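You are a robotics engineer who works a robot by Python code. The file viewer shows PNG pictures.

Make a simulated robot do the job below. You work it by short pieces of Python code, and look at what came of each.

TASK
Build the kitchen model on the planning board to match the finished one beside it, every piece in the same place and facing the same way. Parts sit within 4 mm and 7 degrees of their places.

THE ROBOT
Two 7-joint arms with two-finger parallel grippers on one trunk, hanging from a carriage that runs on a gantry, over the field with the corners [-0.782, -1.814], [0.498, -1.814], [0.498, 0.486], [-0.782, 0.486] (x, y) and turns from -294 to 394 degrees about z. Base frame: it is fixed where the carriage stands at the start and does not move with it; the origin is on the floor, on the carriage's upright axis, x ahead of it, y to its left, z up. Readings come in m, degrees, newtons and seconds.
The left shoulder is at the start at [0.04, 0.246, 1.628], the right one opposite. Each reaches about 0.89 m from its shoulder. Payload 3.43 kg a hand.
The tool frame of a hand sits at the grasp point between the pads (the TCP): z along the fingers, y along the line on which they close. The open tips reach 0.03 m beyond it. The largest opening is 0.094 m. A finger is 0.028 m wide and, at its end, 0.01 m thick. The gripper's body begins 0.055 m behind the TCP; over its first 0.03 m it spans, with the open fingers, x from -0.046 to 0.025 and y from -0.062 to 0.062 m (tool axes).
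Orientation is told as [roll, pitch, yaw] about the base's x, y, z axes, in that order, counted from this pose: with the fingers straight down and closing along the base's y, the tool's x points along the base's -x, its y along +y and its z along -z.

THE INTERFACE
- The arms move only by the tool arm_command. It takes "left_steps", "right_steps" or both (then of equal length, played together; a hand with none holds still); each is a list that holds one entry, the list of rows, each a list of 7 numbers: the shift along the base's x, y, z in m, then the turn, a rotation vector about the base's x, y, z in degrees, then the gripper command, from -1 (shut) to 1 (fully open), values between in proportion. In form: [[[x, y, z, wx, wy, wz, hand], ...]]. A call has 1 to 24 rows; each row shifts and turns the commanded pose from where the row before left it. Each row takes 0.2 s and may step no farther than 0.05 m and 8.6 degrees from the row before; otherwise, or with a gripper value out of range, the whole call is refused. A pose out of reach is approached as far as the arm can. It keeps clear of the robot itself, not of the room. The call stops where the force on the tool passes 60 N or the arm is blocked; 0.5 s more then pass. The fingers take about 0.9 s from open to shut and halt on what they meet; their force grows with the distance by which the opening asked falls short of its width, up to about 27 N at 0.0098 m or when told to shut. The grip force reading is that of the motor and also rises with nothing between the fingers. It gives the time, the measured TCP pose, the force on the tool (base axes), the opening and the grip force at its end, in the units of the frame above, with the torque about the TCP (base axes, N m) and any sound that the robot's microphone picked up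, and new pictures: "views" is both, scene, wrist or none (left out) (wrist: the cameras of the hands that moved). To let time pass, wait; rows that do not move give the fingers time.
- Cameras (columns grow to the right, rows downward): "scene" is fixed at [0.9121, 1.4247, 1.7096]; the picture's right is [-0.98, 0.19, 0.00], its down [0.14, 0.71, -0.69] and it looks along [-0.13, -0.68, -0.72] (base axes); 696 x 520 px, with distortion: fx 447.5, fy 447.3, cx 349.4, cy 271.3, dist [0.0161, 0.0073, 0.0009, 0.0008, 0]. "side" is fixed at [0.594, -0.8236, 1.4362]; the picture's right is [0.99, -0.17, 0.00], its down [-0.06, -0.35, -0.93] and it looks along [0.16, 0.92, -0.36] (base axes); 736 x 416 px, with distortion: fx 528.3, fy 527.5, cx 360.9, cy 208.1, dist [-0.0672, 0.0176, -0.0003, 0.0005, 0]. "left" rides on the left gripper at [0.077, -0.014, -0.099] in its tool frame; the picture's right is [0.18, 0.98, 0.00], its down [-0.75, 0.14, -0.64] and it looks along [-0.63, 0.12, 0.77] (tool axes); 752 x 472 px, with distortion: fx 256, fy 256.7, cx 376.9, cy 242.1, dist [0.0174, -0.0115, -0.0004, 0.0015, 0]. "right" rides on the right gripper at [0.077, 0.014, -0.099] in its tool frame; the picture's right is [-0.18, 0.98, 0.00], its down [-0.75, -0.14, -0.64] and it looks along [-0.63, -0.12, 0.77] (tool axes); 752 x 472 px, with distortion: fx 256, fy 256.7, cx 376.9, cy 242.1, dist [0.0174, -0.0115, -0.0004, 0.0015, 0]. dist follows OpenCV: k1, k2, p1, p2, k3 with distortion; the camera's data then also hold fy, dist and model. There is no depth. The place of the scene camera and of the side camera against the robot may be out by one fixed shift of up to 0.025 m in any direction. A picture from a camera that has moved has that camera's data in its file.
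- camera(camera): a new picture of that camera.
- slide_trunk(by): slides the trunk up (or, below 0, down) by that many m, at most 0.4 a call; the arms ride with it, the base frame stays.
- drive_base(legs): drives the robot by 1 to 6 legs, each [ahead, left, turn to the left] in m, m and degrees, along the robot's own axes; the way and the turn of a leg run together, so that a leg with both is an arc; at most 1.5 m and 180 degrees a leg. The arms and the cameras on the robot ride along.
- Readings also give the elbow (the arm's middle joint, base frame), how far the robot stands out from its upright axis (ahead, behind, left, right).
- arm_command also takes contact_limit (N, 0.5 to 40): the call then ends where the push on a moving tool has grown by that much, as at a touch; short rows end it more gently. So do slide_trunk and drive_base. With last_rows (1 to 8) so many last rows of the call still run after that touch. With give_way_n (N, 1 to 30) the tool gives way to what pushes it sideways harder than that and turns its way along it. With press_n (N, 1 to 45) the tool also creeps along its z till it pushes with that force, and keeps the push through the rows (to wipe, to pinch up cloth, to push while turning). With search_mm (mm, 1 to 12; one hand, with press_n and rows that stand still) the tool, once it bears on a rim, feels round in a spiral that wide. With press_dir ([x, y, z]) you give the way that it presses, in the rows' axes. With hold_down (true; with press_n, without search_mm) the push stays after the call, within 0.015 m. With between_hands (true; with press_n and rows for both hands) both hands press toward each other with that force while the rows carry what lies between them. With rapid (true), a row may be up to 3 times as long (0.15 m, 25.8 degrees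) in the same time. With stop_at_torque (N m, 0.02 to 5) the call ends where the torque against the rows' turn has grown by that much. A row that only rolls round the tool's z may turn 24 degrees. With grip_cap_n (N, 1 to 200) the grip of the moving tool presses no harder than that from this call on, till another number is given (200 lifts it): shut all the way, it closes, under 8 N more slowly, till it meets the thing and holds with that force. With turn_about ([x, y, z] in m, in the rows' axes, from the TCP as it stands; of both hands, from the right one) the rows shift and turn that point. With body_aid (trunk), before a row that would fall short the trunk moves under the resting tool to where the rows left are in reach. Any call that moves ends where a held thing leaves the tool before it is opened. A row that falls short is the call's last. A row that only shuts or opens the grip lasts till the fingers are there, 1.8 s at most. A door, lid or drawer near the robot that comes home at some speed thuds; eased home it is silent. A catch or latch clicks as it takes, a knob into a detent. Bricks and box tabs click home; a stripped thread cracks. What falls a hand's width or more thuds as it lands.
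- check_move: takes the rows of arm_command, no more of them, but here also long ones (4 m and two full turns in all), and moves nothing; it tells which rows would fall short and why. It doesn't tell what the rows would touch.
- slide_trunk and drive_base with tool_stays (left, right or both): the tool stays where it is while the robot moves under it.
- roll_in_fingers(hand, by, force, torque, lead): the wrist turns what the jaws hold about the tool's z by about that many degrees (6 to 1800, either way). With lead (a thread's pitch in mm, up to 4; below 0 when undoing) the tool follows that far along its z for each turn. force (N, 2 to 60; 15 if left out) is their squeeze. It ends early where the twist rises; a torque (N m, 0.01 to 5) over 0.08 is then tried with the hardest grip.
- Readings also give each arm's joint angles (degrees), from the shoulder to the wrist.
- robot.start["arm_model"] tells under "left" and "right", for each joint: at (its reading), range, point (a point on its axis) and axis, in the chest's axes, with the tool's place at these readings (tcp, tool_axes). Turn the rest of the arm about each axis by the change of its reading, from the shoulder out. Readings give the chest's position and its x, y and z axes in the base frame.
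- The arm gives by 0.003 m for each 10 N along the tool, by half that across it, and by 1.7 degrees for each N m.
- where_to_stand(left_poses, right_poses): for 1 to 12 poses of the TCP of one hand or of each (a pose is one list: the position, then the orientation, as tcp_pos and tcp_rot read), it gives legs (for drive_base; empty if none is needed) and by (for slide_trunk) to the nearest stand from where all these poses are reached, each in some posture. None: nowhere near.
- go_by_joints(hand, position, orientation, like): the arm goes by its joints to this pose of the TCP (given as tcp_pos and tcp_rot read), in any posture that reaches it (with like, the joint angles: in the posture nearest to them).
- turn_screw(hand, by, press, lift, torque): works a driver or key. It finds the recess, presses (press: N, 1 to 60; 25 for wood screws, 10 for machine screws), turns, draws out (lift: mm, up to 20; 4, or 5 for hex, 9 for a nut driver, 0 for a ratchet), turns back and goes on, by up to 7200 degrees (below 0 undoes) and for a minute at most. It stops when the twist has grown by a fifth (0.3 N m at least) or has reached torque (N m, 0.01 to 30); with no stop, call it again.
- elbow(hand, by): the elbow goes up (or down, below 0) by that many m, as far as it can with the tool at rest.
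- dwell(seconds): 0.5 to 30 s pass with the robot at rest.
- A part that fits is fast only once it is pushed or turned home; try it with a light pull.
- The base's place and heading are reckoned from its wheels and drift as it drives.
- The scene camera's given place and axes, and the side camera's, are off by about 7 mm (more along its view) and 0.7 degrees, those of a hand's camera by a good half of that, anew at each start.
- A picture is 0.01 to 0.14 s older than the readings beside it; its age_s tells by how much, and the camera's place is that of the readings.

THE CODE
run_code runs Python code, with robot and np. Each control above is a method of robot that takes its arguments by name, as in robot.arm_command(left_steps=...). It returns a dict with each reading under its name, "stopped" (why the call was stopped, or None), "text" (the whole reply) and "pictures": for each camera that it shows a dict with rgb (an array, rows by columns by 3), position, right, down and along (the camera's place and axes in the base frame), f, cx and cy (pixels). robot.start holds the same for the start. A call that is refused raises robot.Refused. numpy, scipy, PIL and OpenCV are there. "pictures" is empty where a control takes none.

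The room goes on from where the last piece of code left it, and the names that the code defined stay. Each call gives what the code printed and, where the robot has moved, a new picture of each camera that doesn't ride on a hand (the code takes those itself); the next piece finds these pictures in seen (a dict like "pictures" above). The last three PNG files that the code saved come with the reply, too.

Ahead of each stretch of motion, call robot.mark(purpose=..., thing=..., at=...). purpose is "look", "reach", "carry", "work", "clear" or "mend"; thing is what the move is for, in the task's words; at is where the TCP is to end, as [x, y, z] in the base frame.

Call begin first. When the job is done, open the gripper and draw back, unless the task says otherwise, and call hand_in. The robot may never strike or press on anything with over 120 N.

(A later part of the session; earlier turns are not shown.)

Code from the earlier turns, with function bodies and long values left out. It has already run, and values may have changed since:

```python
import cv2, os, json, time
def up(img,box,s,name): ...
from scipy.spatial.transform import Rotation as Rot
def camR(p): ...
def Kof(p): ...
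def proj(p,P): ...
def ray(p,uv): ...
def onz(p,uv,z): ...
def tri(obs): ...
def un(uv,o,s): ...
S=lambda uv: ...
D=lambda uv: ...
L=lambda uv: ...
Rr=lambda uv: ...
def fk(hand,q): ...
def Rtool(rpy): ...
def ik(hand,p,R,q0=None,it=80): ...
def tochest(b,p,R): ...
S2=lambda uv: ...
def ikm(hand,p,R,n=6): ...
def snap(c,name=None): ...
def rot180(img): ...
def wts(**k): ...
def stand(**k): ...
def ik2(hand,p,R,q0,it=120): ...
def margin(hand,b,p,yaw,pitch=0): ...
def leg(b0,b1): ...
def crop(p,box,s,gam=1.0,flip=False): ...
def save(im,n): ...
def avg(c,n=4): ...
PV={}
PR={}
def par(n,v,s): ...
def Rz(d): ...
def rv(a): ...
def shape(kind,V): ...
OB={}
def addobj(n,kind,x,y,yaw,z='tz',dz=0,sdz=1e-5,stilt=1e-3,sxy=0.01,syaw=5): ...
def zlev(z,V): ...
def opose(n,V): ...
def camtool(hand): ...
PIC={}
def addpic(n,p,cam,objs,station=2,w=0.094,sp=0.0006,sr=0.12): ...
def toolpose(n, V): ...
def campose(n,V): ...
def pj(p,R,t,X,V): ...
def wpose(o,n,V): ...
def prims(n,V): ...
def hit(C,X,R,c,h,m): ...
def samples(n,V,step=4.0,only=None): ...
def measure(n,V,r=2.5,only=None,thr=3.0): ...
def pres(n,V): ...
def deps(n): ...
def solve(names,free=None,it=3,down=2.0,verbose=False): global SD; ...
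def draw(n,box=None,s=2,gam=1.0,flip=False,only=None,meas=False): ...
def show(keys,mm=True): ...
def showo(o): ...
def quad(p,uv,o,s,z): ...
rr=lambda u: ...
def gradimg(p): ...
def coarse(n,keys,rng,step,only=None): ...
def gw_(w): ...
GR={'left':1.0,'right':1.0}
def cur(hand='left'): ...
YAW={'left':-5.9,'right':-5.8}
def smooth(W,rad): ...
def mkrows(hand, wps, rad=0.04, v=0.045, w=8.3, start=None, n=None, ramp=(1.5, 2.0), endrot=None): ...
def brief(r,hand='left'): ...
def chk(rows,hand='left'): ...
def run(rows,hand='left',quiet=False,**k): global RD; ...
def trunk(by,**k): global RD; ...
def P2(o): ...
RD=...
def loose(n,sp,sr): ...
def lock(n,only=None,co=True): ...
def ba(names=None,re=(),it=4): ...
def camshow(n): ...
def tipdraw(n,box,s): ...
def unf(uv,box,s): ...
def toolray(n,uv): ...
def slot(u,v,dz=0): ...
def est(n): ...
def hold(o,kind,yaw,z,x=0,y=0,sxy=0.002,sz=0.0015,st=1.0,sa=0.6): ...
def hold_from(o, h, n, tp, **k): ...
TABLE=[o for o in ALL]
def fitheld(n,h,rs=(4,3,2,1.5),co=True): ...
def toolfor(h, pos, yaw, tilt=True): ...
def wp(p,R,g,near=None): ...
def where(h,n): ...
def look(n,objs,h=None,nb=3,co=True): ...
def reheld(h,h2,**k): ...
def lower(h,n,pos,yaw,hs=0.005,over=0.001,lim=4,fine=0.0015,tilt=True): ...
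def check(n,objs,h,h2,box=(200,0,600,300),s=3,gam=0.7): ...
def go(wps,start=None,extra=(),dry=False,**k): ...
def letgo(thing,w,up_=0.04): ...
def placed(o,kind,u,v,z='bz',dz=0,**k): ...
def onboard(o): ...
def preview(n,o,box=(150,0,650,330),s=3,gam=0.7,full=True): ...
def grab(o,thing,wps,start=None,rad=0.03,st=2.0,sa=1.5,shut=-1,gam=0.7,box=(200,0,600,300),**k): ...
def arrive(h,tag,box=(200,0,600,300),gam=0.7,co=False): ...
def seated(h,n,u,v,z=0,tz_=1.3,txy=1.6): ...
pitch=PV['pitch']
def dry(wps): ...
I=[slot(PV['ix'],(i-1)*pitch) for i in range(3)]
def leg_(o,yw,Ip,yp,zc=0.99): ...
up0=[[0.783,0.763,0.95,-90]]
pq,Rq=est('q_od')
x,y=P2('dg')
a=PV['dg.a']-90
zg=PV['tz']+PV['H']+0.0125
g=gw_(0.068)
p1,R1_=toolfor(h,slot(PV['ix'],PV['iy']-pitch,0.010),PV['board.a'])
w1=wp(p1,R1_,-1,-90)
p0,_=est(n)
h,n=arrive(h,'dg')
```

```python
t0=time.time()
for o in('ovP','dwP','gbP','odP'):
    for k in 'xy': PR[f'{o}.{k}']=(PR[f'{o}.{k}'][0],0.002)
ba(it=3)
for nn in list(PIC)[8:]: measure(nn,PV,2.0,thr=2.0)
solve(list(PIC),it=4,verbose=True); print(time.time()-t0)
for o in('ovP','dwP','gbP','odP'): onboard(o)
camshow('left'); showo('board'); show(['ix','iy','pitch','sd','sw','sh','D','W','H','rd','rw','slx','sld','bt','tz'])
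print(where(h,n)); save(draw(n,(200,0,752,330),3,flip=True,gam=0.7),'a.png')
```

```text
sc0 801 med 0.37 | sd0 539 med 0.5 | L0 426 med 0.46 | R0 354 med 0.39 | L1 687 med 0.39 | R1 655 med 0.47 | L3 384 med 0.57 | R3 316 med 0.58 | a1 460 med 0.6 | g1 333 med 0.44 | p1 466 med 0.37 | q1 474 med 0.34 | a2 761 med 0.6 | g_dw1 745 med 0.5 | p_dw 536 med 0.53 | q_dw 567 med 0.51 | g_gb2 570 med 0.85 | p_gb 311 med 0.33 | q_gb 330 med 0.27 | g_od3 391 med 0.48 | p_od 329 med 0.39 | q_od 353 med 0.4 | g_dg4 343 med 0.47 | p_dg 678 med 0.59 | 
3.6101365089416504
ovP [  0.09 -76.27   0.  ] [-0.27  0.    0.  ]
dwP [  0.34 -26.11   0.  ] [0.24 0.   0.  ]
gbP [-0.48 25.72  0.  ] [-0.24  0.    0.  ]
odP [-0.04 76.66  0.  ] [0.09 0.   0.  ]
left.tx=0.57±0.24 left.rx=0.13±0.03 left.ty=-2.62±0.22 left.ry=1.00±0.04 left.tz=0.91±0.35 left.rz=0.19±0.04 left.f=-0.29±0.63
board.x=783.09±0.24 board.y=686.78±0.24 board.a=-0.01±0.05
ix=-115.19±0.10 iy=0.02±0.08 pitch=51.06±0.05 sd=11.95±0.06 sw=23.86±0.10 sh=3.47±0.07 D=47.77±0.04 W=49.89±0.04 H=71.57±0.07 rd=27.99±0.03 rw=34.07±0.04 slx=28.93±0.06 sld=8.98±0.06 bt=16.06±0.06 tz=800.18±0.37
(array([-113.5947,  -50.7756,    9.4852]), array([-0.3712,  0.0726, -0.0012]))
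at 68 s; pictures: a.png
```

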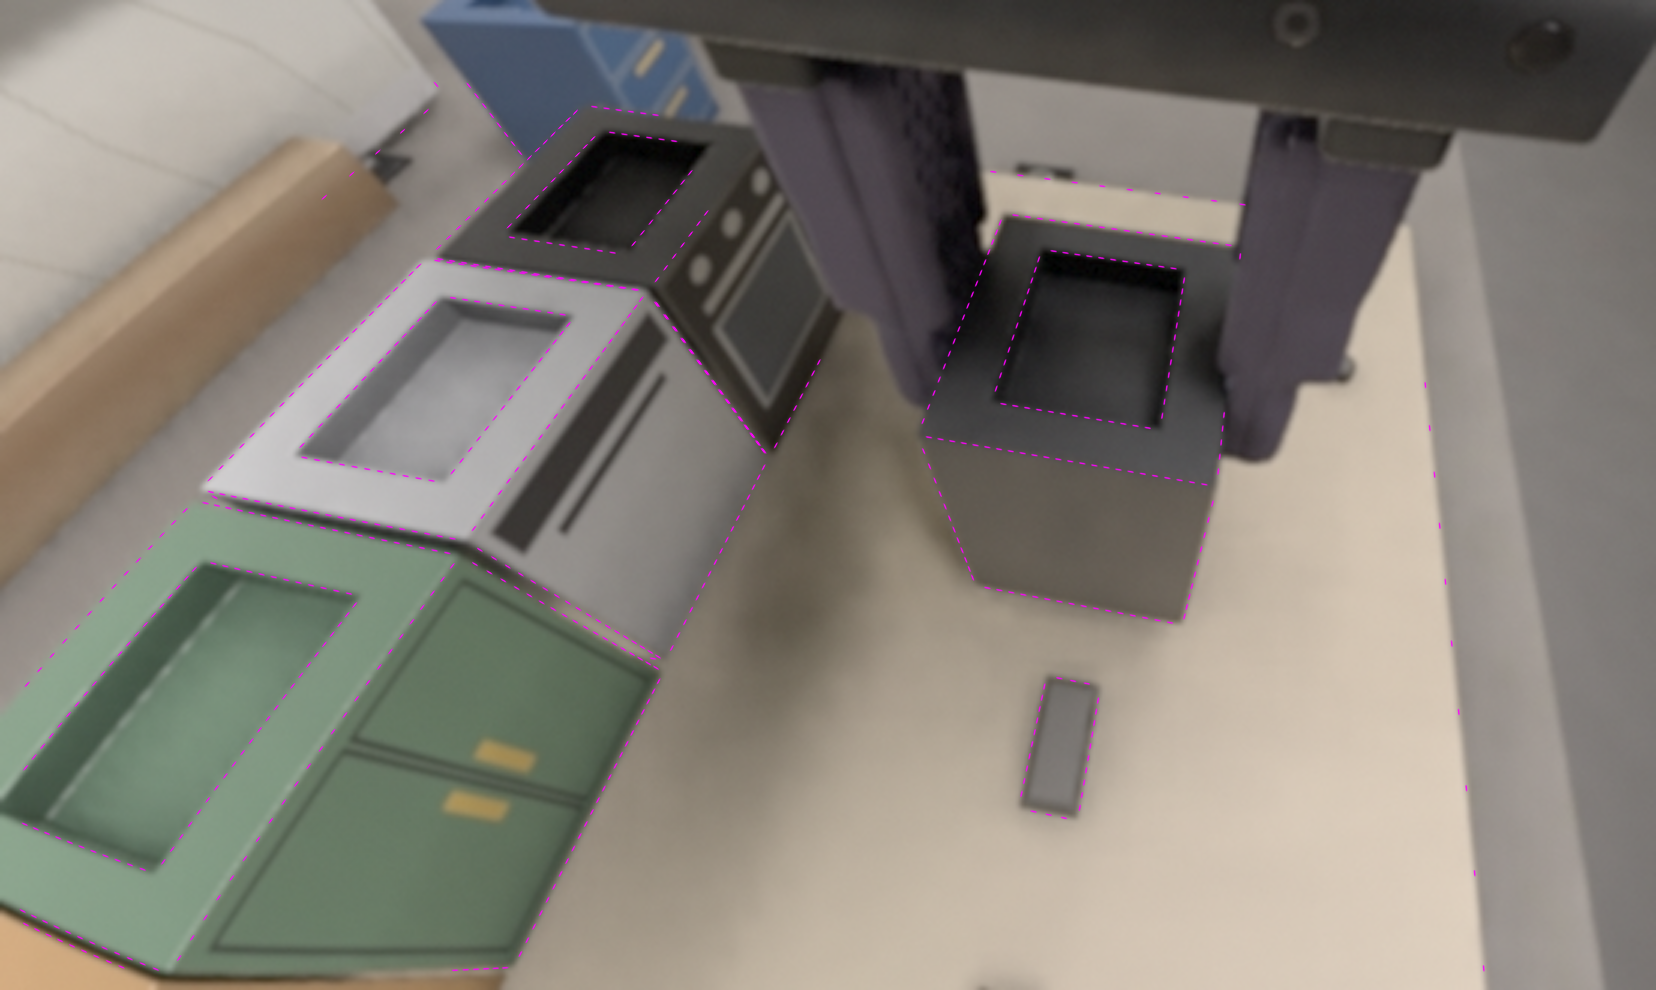

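```python
def pj(p,R,t,X,V):
    Q=(X-t)@R.T; x=Q[:,0]/Q[:,2]; y=Q[:,1]/Q[:,2]; k1,k2,p1,p2,k3=p['dist']; c=p['cam']
    k1=k1+V[c+'.k1']; k2=k2+V[c+'.k2']
    r2=x*x+y*y; rad=1+k1*r2+k2*r2*r2; s=1+V[c+'.f']
    return np.stack([s*p['f']*(x*rad+2*p1*x*y+p2*(r2+2*x*x)+V[c+'.cx'])+p['cx'],s*(1+V[c+'.fy'])*p['fy']*(y*rad+p1*(r2+2*y*y)+2*p2*x*y+V[c+'.cy'])+p['cy']],1)
for c in('scene','side','left','right'):
    par(c+'.k1',0,.005);par(c+'.k2',0,.002);par(c+'.cx',0,.005);par(c+'.cy',0,.005);par(c+'.fy',0,.002)
def split(o,o2,pics_):
    OB[o2]=dict(OB[o])
    for s in('x','y','z','a','rx','ry'): PV[f'{o2}.{s}']=PV[f'{o}.{s}']; PR[f'{o2}.{s}']=PR[f'{o}.{s}']
    for nn in pics_:
        PIC[nn]['objs']=[o2 if k==o else k for k in PIC[nn]['objs']]
        for g_ in PIC[nn]['obs']:
            if g_['o']==o: g_['o']=o2
split('ovP','ovP0',['a2','g_dw1','p_dw'])
ba(it=3)
for nn in list(PIC)[2:]: measure(nn,PV,1.8,thr=2.0)
solve(list(PIC),it=4,verbose=True)
for o in('ovP0','ovP','dwP','gbP','odP'): onboard(o)
camshow('left');camshow('right'); showo('board'); show(['ix','iy','pitch','sd','sw','sh','D','W','H','rd','rw','slx','sld','bt','tz'])
print(where(h,n)); save(draw(n,(200,0,752,330),3,flip=True,gam=0.7),'a.png')
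```

```text
sc0 801 med 0.36 | sd0 539 med 0.52 | L0 457 med 0.45 | R0 334 med 0.42 | L1 720 med 0.38 | R1 673 med 0.46 | L3 394 med 0.61 | R3 329 med 0.61 | a1 462 med 0.57 | g1 340 med 0.46 | p1 472 med 0.32 | q1 481 med 0.3 | a2 754 med 0.55 | g_dw1 743 med 0.48 | p_dw 532 med 0.54 | q_dw 563 med 0.5 | g_gb2 591 med 0.85 | p_gb 309 med 0.33 | q_gb 328 med 0.26 | g_od3 391 med 0.49 | p_od 328 med 0.4 | q_od 352 med 0.4 | g_dg4 344 med 0.47 | p_dg 675 med 0.56 | 
ovP0 [  0.19 -76.08   0.  ] [-0.3  0.   0. ]
ovP [ -0.41 -76.62   0.  ] [-0.76  0.    0.  ]
dwP [  0.28 -26.28   0.  ] [0.23 0.   0.  ]
gbP [-0.53 25.59  0.  ] [-0.23  0.    0.  ]
odP [-0.06 76.53  0.  ] [-0.09  0.    0.  ]
left.tx=0.68±0.24 left.rx=-0.01±0.05 left.ty=-2.73±0.22 left.ry=0.98±0.04 left.tz=1.20±0.37 left.rz=0.17±0.04 left.f=-1.25±0.87 left.k1=-0.85±0.58 left.k2=0.39±0.16 left.cx=0.17±0.57 left.cy=-4.37±1.38 left.fy=1.04±0.59
right.tx=1.67±0.71 right.rx=0.75±0.10 right.ty=-2.40±0.70 right.ry=0.25±0.11 right.tz=3.15±0.88 right.rz=-0.13±0.08 right.f=0.43±1.79 right.k1=1.21±1.90 right.k2=-0.25±0.57 right.cx=0.01±1.65 right.cy=-4.15±2.07 right.fy=-0.45±1.00
board.x=783.10±0.24 board.y=686.89±0.24 board.a=-0.01±0.05
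ix=-115.33±0.11 iy=0.03±0.08 pitch=51.11±0.05 sd=11.94±0.06 sw=23.89±0.10 sh=3.51±0.08 D=47.82±0.05 W=49.95±0.05 H=71.35±0.10 rd=27.99±0.04 rw=34.11±0.04 slx=28.97±0.06 sld=9.00±0.06 bt=15.90±0.08 tz=800.49±0.39
(array([-113.7678,  -50.9675,    9.4244]), array([-0.3613,  0.0262,  0.0386]))
at 68 s; pictures: a.png
```

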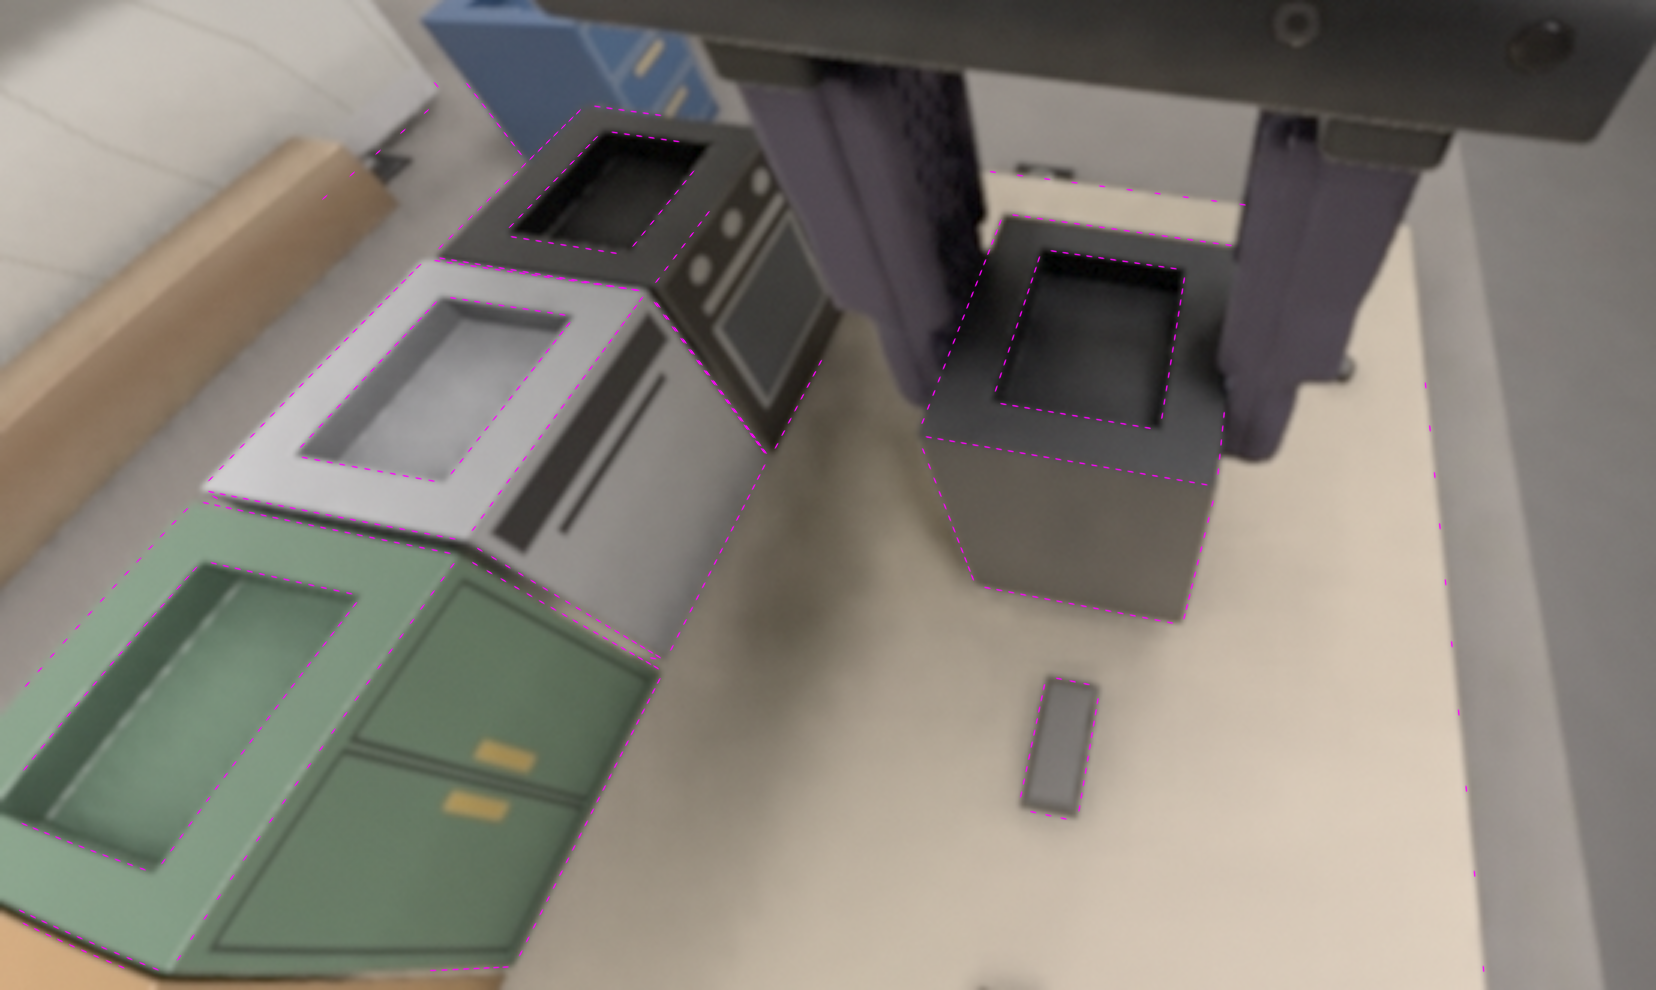

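```python
pitch=PV['pitch']; ix=PV['ix']
lower(h,n,slot(ix,-pitch),PV['board.a'])
check('q_dg',TABLE,h,h+'q'); os.replace('a.png','c.png'); seated(h+'q','q_dg',ix,-pitch)
pq,Rq=est('q_dg')
letgo('grey island unit',0.066); placed('dgP','base',ix,-pitch,sxy=0.002)
x,y=P2('wd'); a=PV['wd.a']-90; zg=PV['tz']+PV['H']+0.0125; g=gw_(0.068); print(x,y,a)
h,n=grab('wd','white drawer unit',[[pq[0]-0.003,pq[1]-0.06,0.95,-100,g],[x+0.004,y+0.025,0.95,a+8,g],[x,y,0.925,a,g],[x,y,zg,a,g]],start=(pq+[0,0,0.04],Rq),rad=[0.03,0.03,0.02])
assert 0.044<RD['left_grip_width']<0.050
p1,R1_=toolfor(h,slot(ix,0.004,0.010),PV['board.a']); w1=wp(p1,R1_,-1,-90); p0,_=est(n)
robot.mark(purpose='carry',thing='white drawer unit',at=list(p1-[0,0.004,0.010]))
go([[p0[0],p0[1],0.94,YAW['left']+5,-1],[0.65,0.5,0.992,-120,-1],[p1[0],p1[1]+0.022,0.992,w1[3],-1],[p1[0],p1[1]+0.003,0.94]+w1[3:],w1],rad=[0.04,0.06,0.025,0.02],start=est(n))
h,n=arrive(h,'wd')
```

```text
correction [-1.5909 -0.0843 -4.4238] [-0.0387 -0.026   0.3613] seat z 0.9019
t 69.9 pos [0.6674, 0.6353, 0.9017] rot [0.2, -0.4, -89.9] F [-0.4, 0.3, -0.6] T [0.02, -0.01, 0.03] w 0.0474 27.0 q [-40.9, 10.4, 18.3, 101.6, -39.3, -57.3, -57.2] trunk 0.08 stop stopped in row 6 (left hand): the force on the tool changed by as much as was asked; the commanded pose now lies on the row's line, as far along as the tool got
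  > left joints allow a turn about the tool's z of: [170.0, -60.0]
  > stopped in row 6 (left hand): the force on the tool changed by as much as was asked; the commanded pose now lies on the row's line, as far along as the tool got
dgH4pq.x=-1.71±0.09 dgH4pq.y=0.15±0.15 dgH4pq.z=-85.52±0.14 dgH4pq.a=90.13±0.16 dgH4pq.rx=-0.05±0.13 dgH4pq.ry=0.48±0.09
piece on board [-115.9328  -51.2011   -0.6147] [ 0.17   -0.0269  0.0366]
0.6092163574922068 0.19296567669267975 -219.79772151872433
t 76.9 pos [0.6104, 0.1919, 0.884] rot [0.0, -0.1, 140.1] F [-0.2, 0.9, -0.6] T [0.04, 0.01, 0.01] w 0.0476 26.5 q [7.8, 5.7, -81.6, 77.3, -27.1, -70.9, -106.7] trunk 0.08 stop None
  > left joints allow a turn about the tool's z of: [150.0, -170.0]
wdH5.x=0.83±0.11 wdH5.y=0.11±0.19 wdH5.z=-83.38±0.12 wdH5.a=90.17±0.15 wdH5.rx=0.04±0.16 wdH5.ry=0.12±0.08
t 82.0 pos [0.6688, 0.6918, 0.9095] rot [-0.2, -0.1, -90.3] F [1.0, -0.3, -1.5] T [0.0, -0.03, 0.02] w 0.0476 26.8 q [-41.9, 22.6, 18.6, 98.4, -48.3, -49.4, -43.8] trunk 0.08 stop None
  > left joints allow a turn about the tool's z of: [170.0, -110.0]
wdH5p.x=0.91±0.17 wdH5p.y=0.04±0.17 wdH5p.z=-83.40±0.14 wdH5p.a=89.87±0.15 wdH5p.rx=-0.09±0.14 wdH5p.ry=-0.03±0.11
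piece on board [-116.0891    4.8373    9.7981] [-0.4405  0.2152 -0.2069]
at 82 s; pictures: scene, side, c.png, b.png, a.png
```

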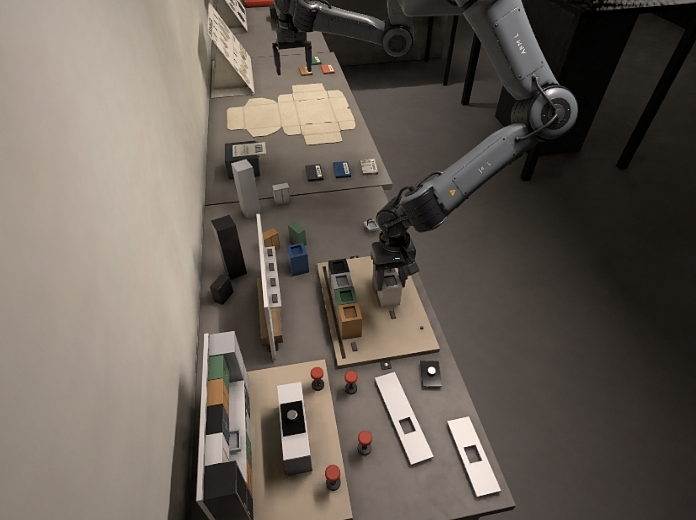

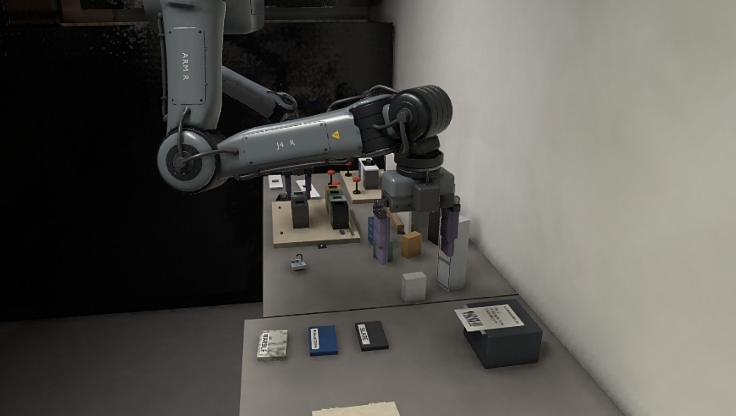

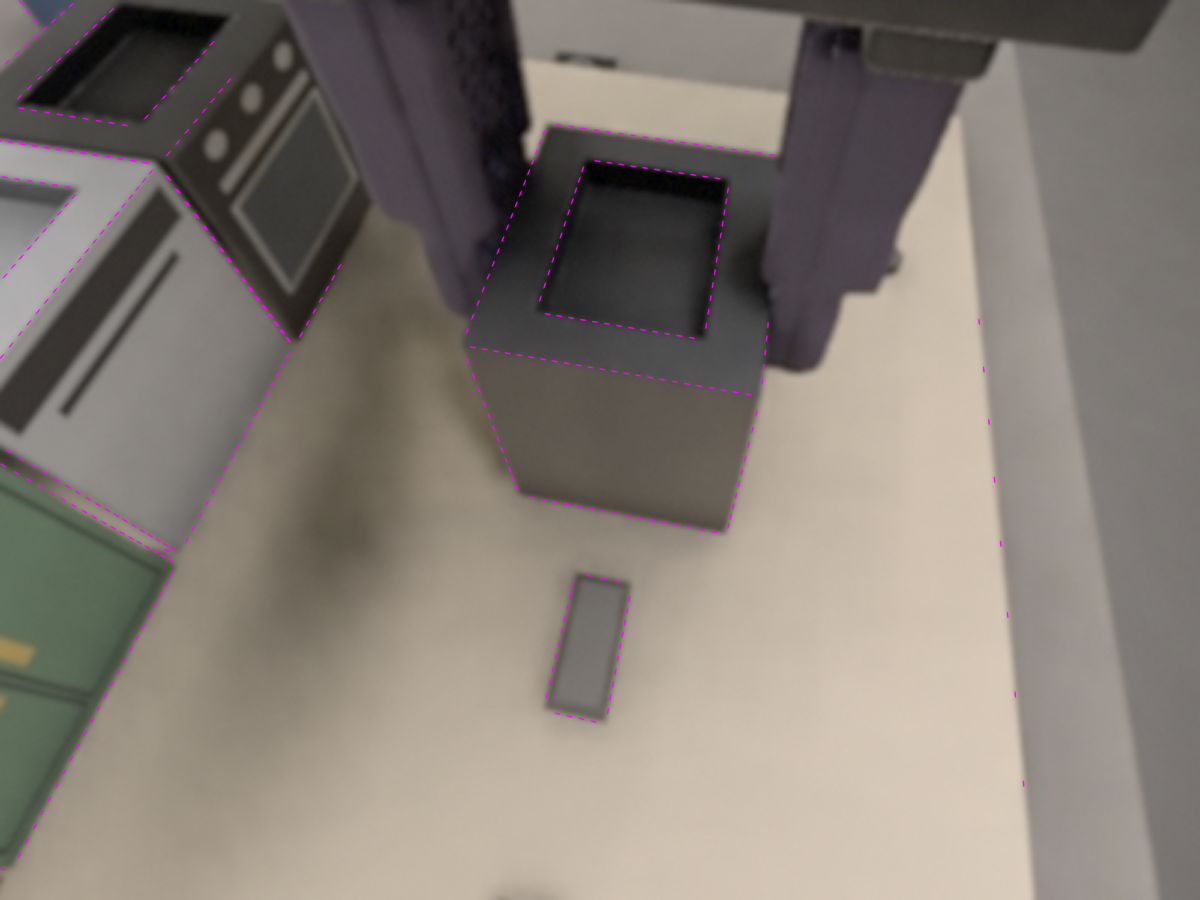

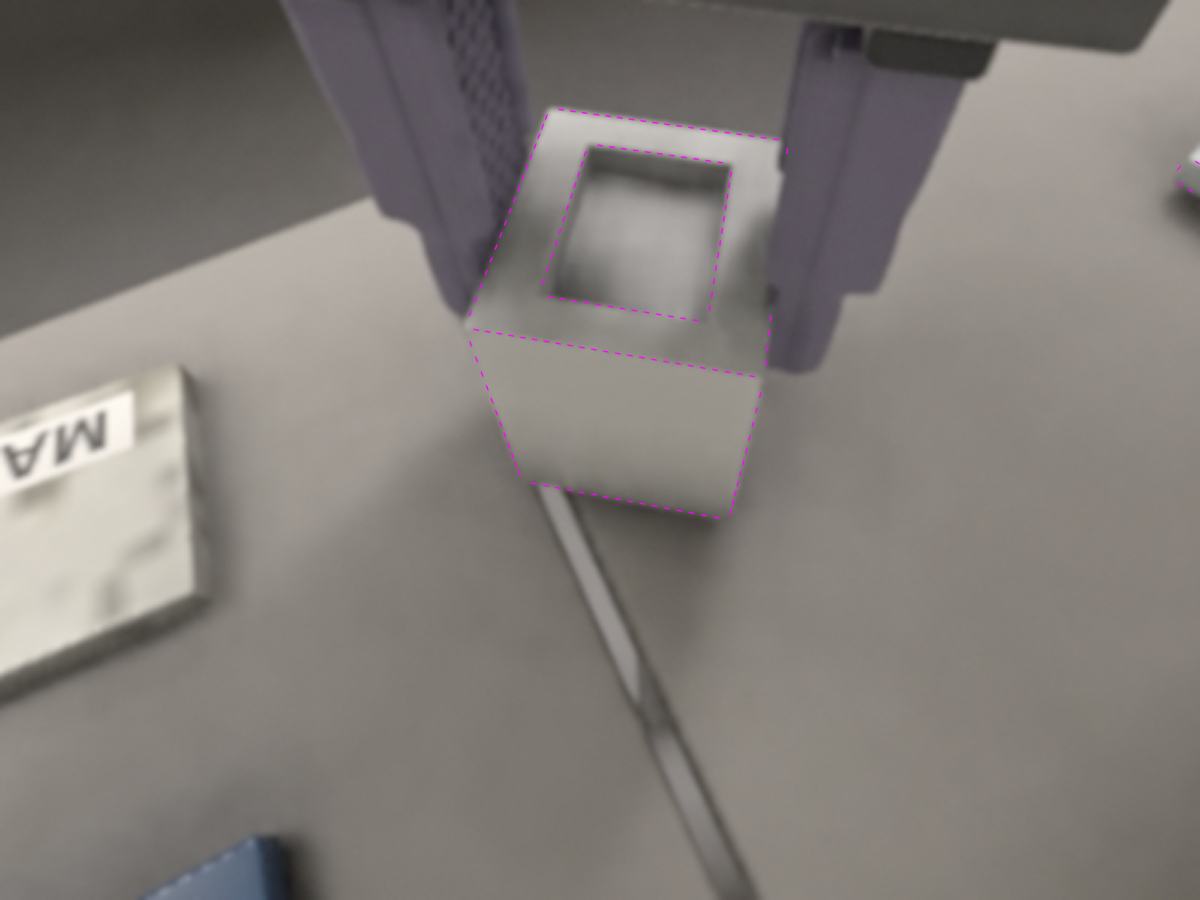

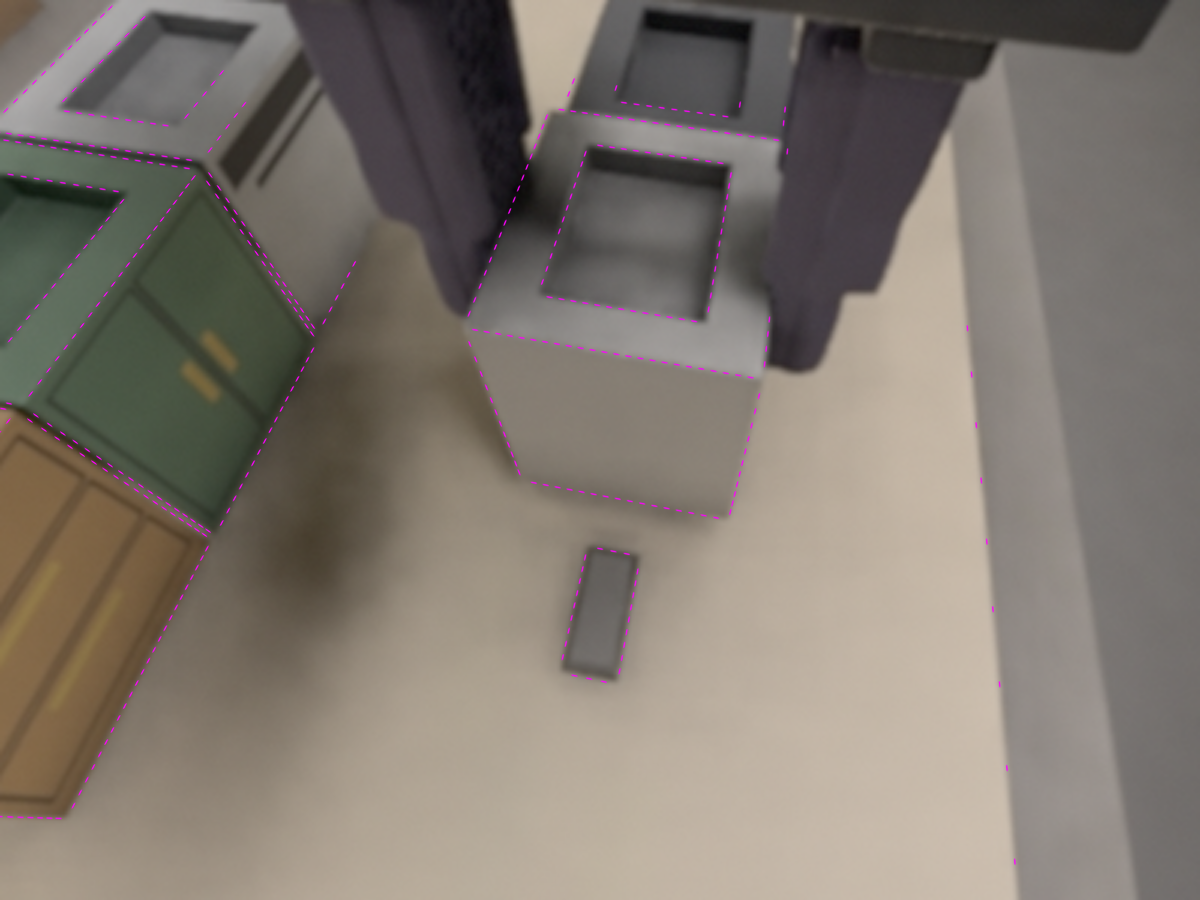

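```python
lower(h,n,slot(ix,0.0002),PV['board.a'])
check('q_wd',TABLE,h,h+'q'); os.replace('a.png','c.png'); seated(h+'q','q_wd',ix,0)
pq,Rq=est('q_wd')
letgo('white drawer unit',0.066); placed('wdP','base',ix,0,sxy=0.002)
x,y=P2('bl'); a=PV['bl.a']-90; zg=PV['tz']+PV['H']+0.0125; g=gw_(0.066); print(x,y,a)
h,n=grab('bl','blue drawer unit',[[pq[0]+0.03,pq[1]-0.025,0.952,-89,g],[x-0.02,y+0.015,0.952,a,g],[x,y,0.925,a,g],[x,y,zg,a,g]],start=(pq+[0,0,0.04],Rq),rad=[0.03,0.03,0.02])
assert 0.044<RD['left_grip_width']<0.050
p1,R1_=toolfor(h,slot(ix,pitch+0.004,0.010),PV['board.a']); w1=wp(p1,R1_,-1,-90); p0,_=est(n)
robot.mark(purpose='carry',thing='blue drawer unit',at=list(p1-[0,0.004,0.010]))
go([[p0[0]-0.003,p0[1],0.992,YAW['left'],-1],[p1[0]+0.004,p1[1]+0.022,0.992,w1[3],-1],[p1[0],p1[1]+0.003,0.94]+w1[3:],w1],rad=[0.035,0.025,0.02],start=est(n))
h,n=arrive(h,'bl')
```

```text
correction [ 0.4396 -4.9374 -4.7945] [ 0.2061 -0.216   0.4401] seat z 0.8998
t 84.0 pos [0.6684, 0.6874, 0.9009] rot [0.0, 0.4, -89.8] F [-0.7, -0.9, 0.3] T [0.01, -0.03, 0.03] w 0.0476 26.6 q [-41.5, 22.3, 16.6, 97.4, -44.7, -49.6, -45.3] trunk 0.08 stop stopped in row 6 (left hand): the force on the tool changed by as much as was asked; the commanded pose now lies on the row's line, as far along as the tool got
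  > left joints allow a turn about the tool's z of: [170.0, -110.0]
  > stopped in row 6 (left hand): the force on the tool changed by as much as was asked; the commanded pose now lies on the row's line, as far along as the tool got
wdH5pq.x=0.84±0.10 wdH5pq.y=-0.05±0.16 wdH5pq.z=-83.47±0.12 wdH5pq.a=89.82±0.14 wdH5pq.rx=-0.16±0.13 wdH5pq.ry=0.04±0.07
piece on board [-115.6495    0.1921    0.5574] [0.0565 0.1762 0.3839]
0.8817141247009577 0.5112893606365644 -82.57384038022458
t 89.2 pos [0.8809, 0.512, 0.885] rot [0.3, -0.3, -82.7] F [0.4, -0.8, -0.3] T [-0.04, 0.01, 0.03] w 0.0475 26.7 q [-2.2, 17.9, -10.7, 77.0, -44.0, -64.5, -23.8] trunk 0.08 stop None
  > left joints allow a turn about the tool's z of: [240.0, -170.0]
blH6.x=1.15±0.12 blH6.y=0.09±0.19 blH6.z=-83.99±0.18 blH6.a=90.26±0.19 blH6.rx=-0.23±0.16 blH6.ry=0.46±0.11
t 93.4 pos [0.6679, 0.7411, 0.9141] rot [0.4, -0.2, -90.2] F [-0.1, 1.1, -0.3] T [-0.01, 0.01, 0.03] w 0.0475 27.2 q [-23.0, 73.8, -45.6, 97.1, -21.1, -21.4, 1.8] trunk 0.08 stop None
  > left joints allow a turn about the tool's z of: [180.0, -280.0]
blH6p.x=0.97±0.15 blH6p.y=0.07±0.15 blH6p.z=-84.10±0.14 blH6p.a=89.99±0.16 blH6p.rx=-0.11±0.13 blH6p.ry=0.70±0.10
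piece on board [-115.5716   54.0443   11.4045] [-0.1726 -0.2459  0.5084]
at 93 s; pictures: scene, side, c.png, b.png, a.png
```

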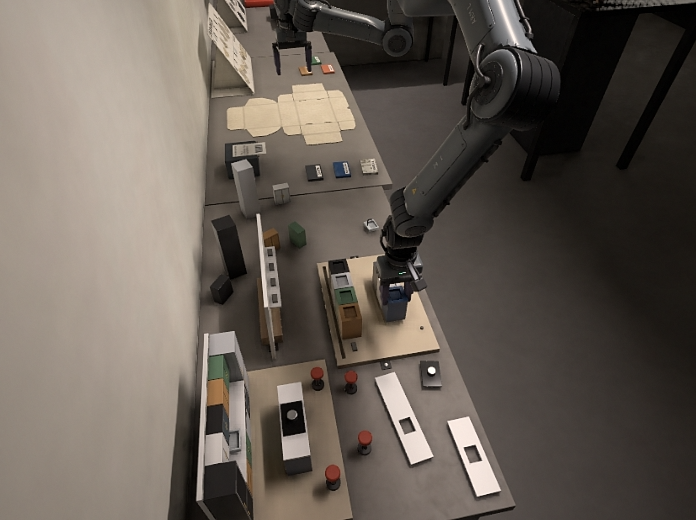

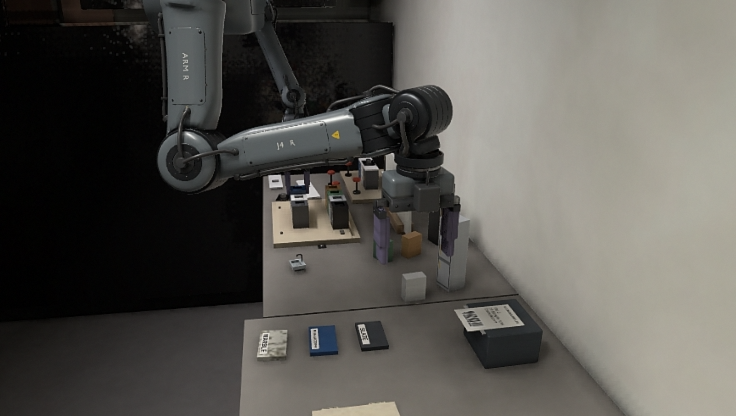

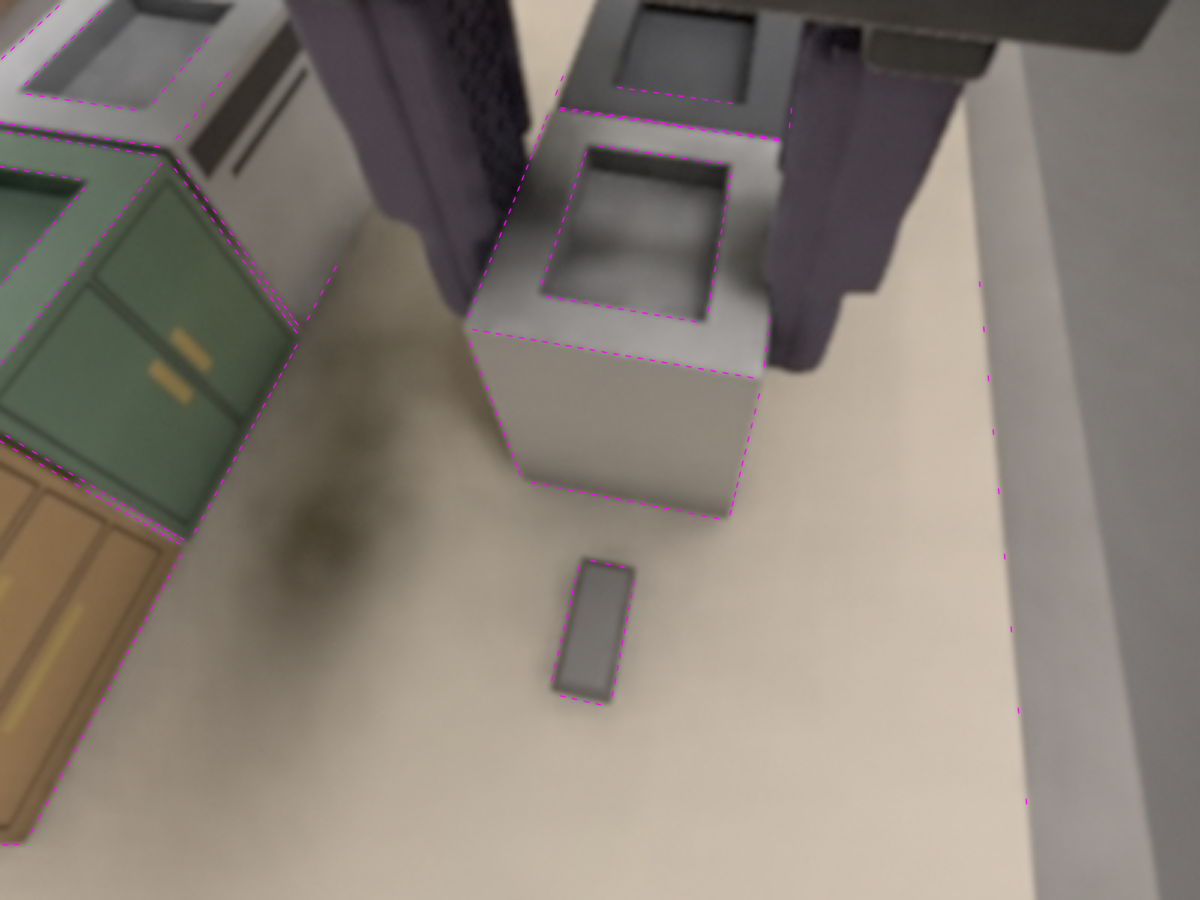

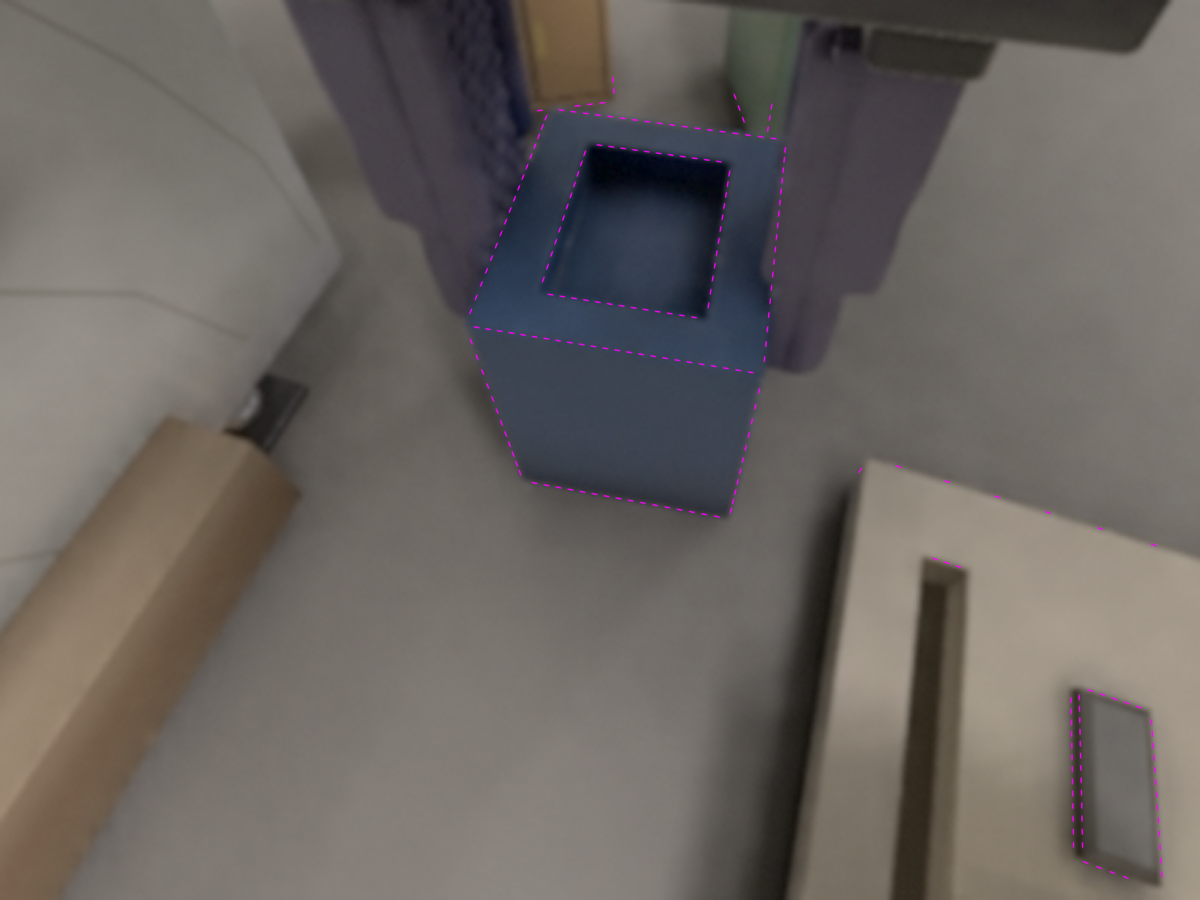

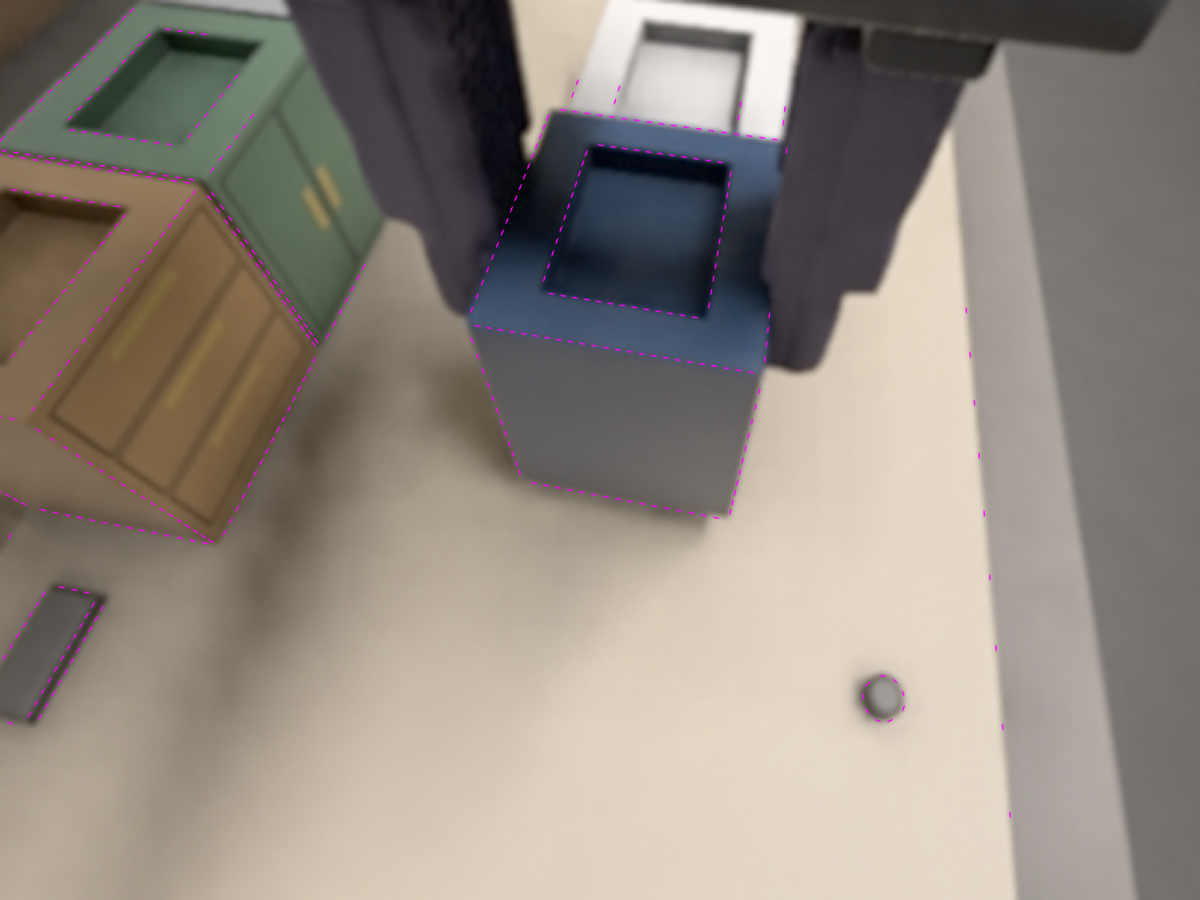

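```python
lower(h,n,slot(ix,pitch+0.0002),PV['board.a'])
check('q_bl',TABLE,h,h+'q'); seated(h+'q','q_bl',ix,pitch)
showo('wt1');showo('wt2');showo('hob');showo('st1');showo('st2')
def sh(w,dz): return [[q[0],q[1],q[2]+dz]+list(q[3:]) for q in w]
x1,y1=P2('wt1');x2,y2=P2('wt2')
for yw in(-90,90):
    print('yaw',yw)
    dry([[0.668,0.738,0.95,-90],[0.69,0.86,0.98,(yw-90)/2]]+sh([[x1,y1,0.88,yw+7.7],[x1,y1,0.835,yw+7.7],[x1,y1,0.94,yw+7],[0.783,0.687,0.94,yw],[0.783,0.687,0.917,yw]],0.1)+sh([[x2,y2,0.88,yw],[x2,y2,0.835,yw]],0.2)+sh([[x2,y2,0.94,yw],[0.668,0.687,0.94,yw],[0.668,0.687,0.917,yw]],0.095))
```

```text
correction [ 0.602  -1.9915 -6.4172] [-0.508   0.2468  0.1715] seat z 0.9005
t 95.3 pos [0.669, 0.7394, 0.9] rot [0.1, -0.7, -90.1] F [-0.7, -1.0, 0.0] T [0.02, 0.05, -0.02] w 0.0475 27.1 q [-21.9, 71.5, -45.8, 94.5, -21.7, -20.7, 0.4] trunk 0.081 stop stopped in row 6 (left hand): the force on the tool changed by as much as was asked; the commanded pose now lies on the row's line, as far along as the tool got
  > left joints allow a turn about the tool's z of: [180.0, -290.0]
  > stopped in row 6 (left hand): the force on the tool changed by as much as was asked; the commanded pose now lies on the row's line, as far along as the tool got
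blH6pq.x=1.39±0.09 blH6pq.y=0.06±0.15 blH6pq.z=-84.40±0.17 blH6pq.a=89.99±0.15 blH6pq.rx=-0.14±0.13 blH6pq.ry=0.48±0.08
piece on board [-114.9268   50.9934   -0.7306] [-0.142  -0.0175 -0.2157]
wt1.x=715.56 wt1.y=998.69 wt1.z=8.11 wt1.a=7.44
wt2.x=599.92 wt2.y=1105.83 wt2.z=8.16 wt2.a=1.51
hob.x=623.24 hob.y=913.77 hob.z=8.54 hob.a=-11.80
st1.x=810.11 st1.y=913.24
st2.x=809.44 st2.y=1050.60
yaw -90
12 every row is in reach
yaw 90
12 left hand would fall short: row 6, 7 (row 6: joint 5, 7 at its end (1 is at the shoulder); short by 0.081 m and 2.0 degrees; another posture of the arm reaches the last pose; with body_aid the robot looks for a place from which the rows are in reach)
at 95 s; pictures: scene, side, a.png
```

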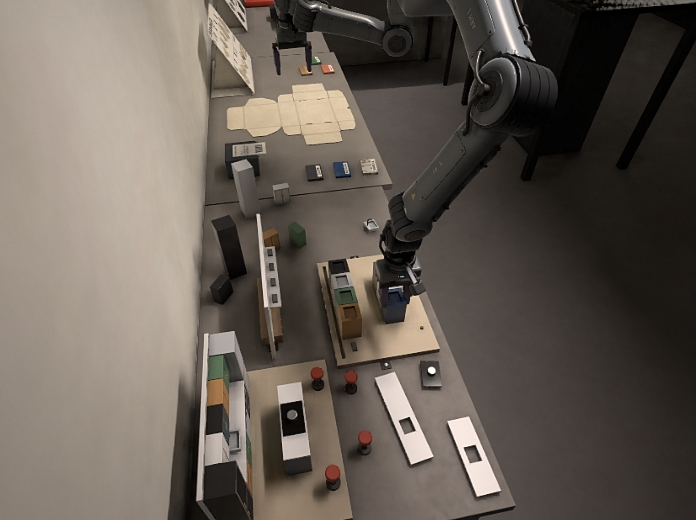

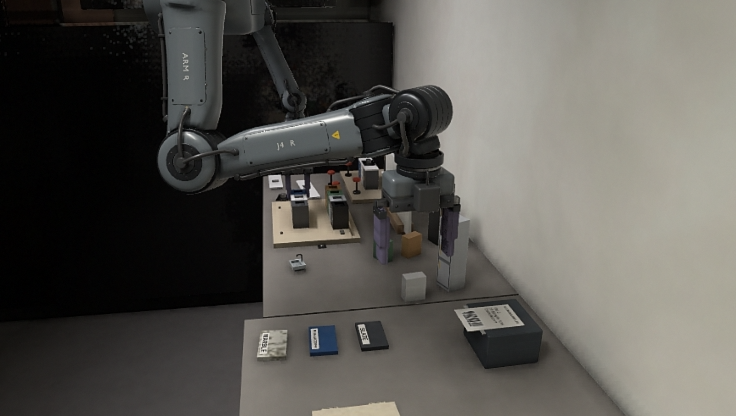

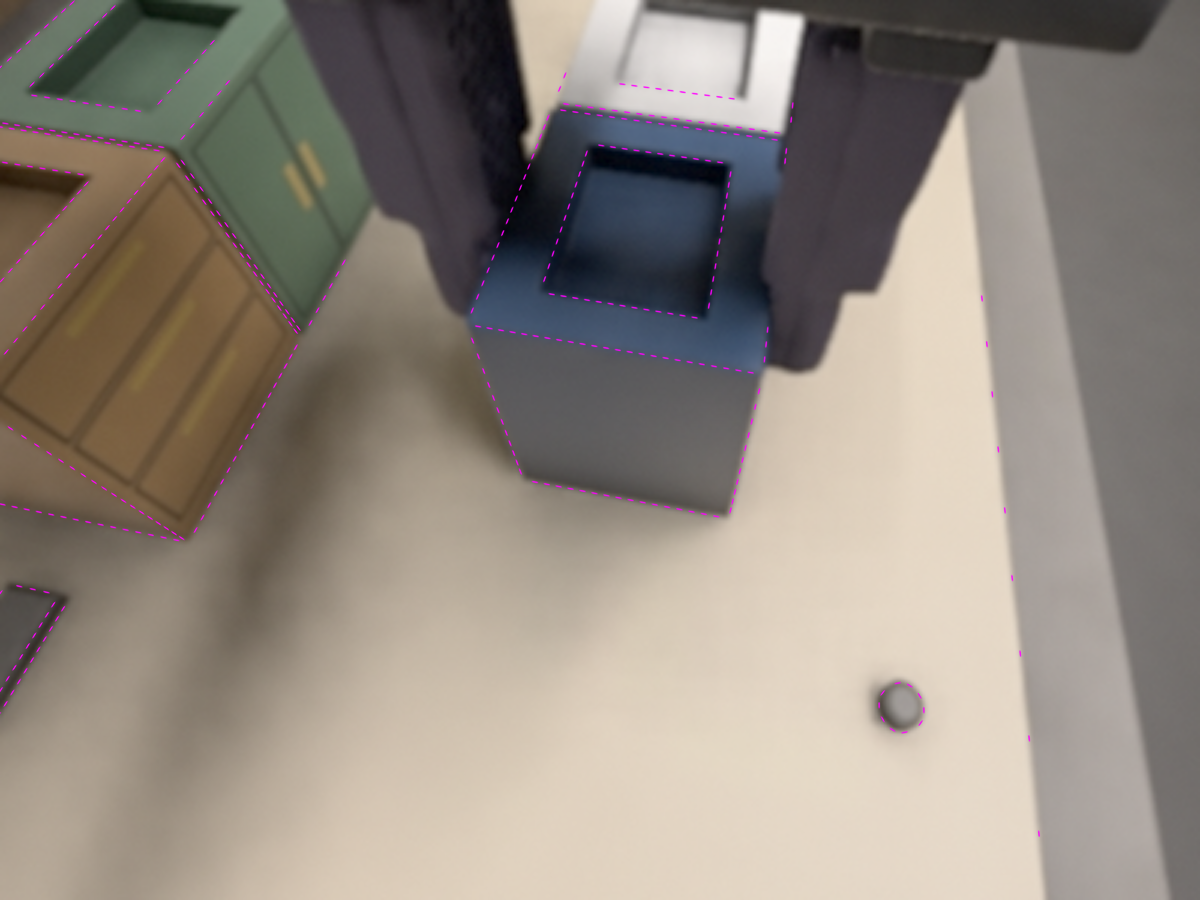

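```python
pq,Rq=est('q_bl')
letgo('blue drawer unit',0.066); placed('blP','base',ix,pitch,sxy=0.002)
x,y=P2('wt1'); a=PV['wt1.a']-90; g=gw_(0.068)
robot.mark(purpose='reach',thing='long worktop',at=[x,y,0.835])
go([[pq[0]+0.008,pq[1]+0.05,0.965,-89,g],[x,y,0.965,a,g]],start=(pq+[0,0,0.04],Rq),rad=0.04)
look('a_wt1h',TABLE)
trunk(-0.10)
look('a_wt1',TABLE)
save(crop(PIC['a_wt1h'],(0,0,752,330),2,0.8)[::-1,::-1],'a.png')
save(draw('a_wt1',(0,0,752,330),2,flip=True,gam=0.8),'b.png')
```

```text
t 99.2 pos [0.7167, 0.9983, 0.9643] rot [0.0, 0.3, -82.2] F [-0.4, 0.8, 0.6] T [-0.01, 0.0, -0.01] w 0.0674 0.1 q [-12.6, 77.0, -43.0, 56.4, -34.5, 15.2, -8.1] trunk 0.081 stop None
  > left joints allow a turn about the tool's z of: [180.0, -360.0]
t 101.0 pos [0.7166, 0.9991, 0.8658] rot [0.1, 0.3, -82.2] F [-0.5, -0.5, -0.3] T [0.04, -0.04, -0.01] w 0.0674 0.0 q [-13.3, 77.0, -42.2, 56.5, -34.7, 15.0, -8.3] trunk 0.181 stop None
at 101 s; pictures: scene, side, a.png, b.png
```

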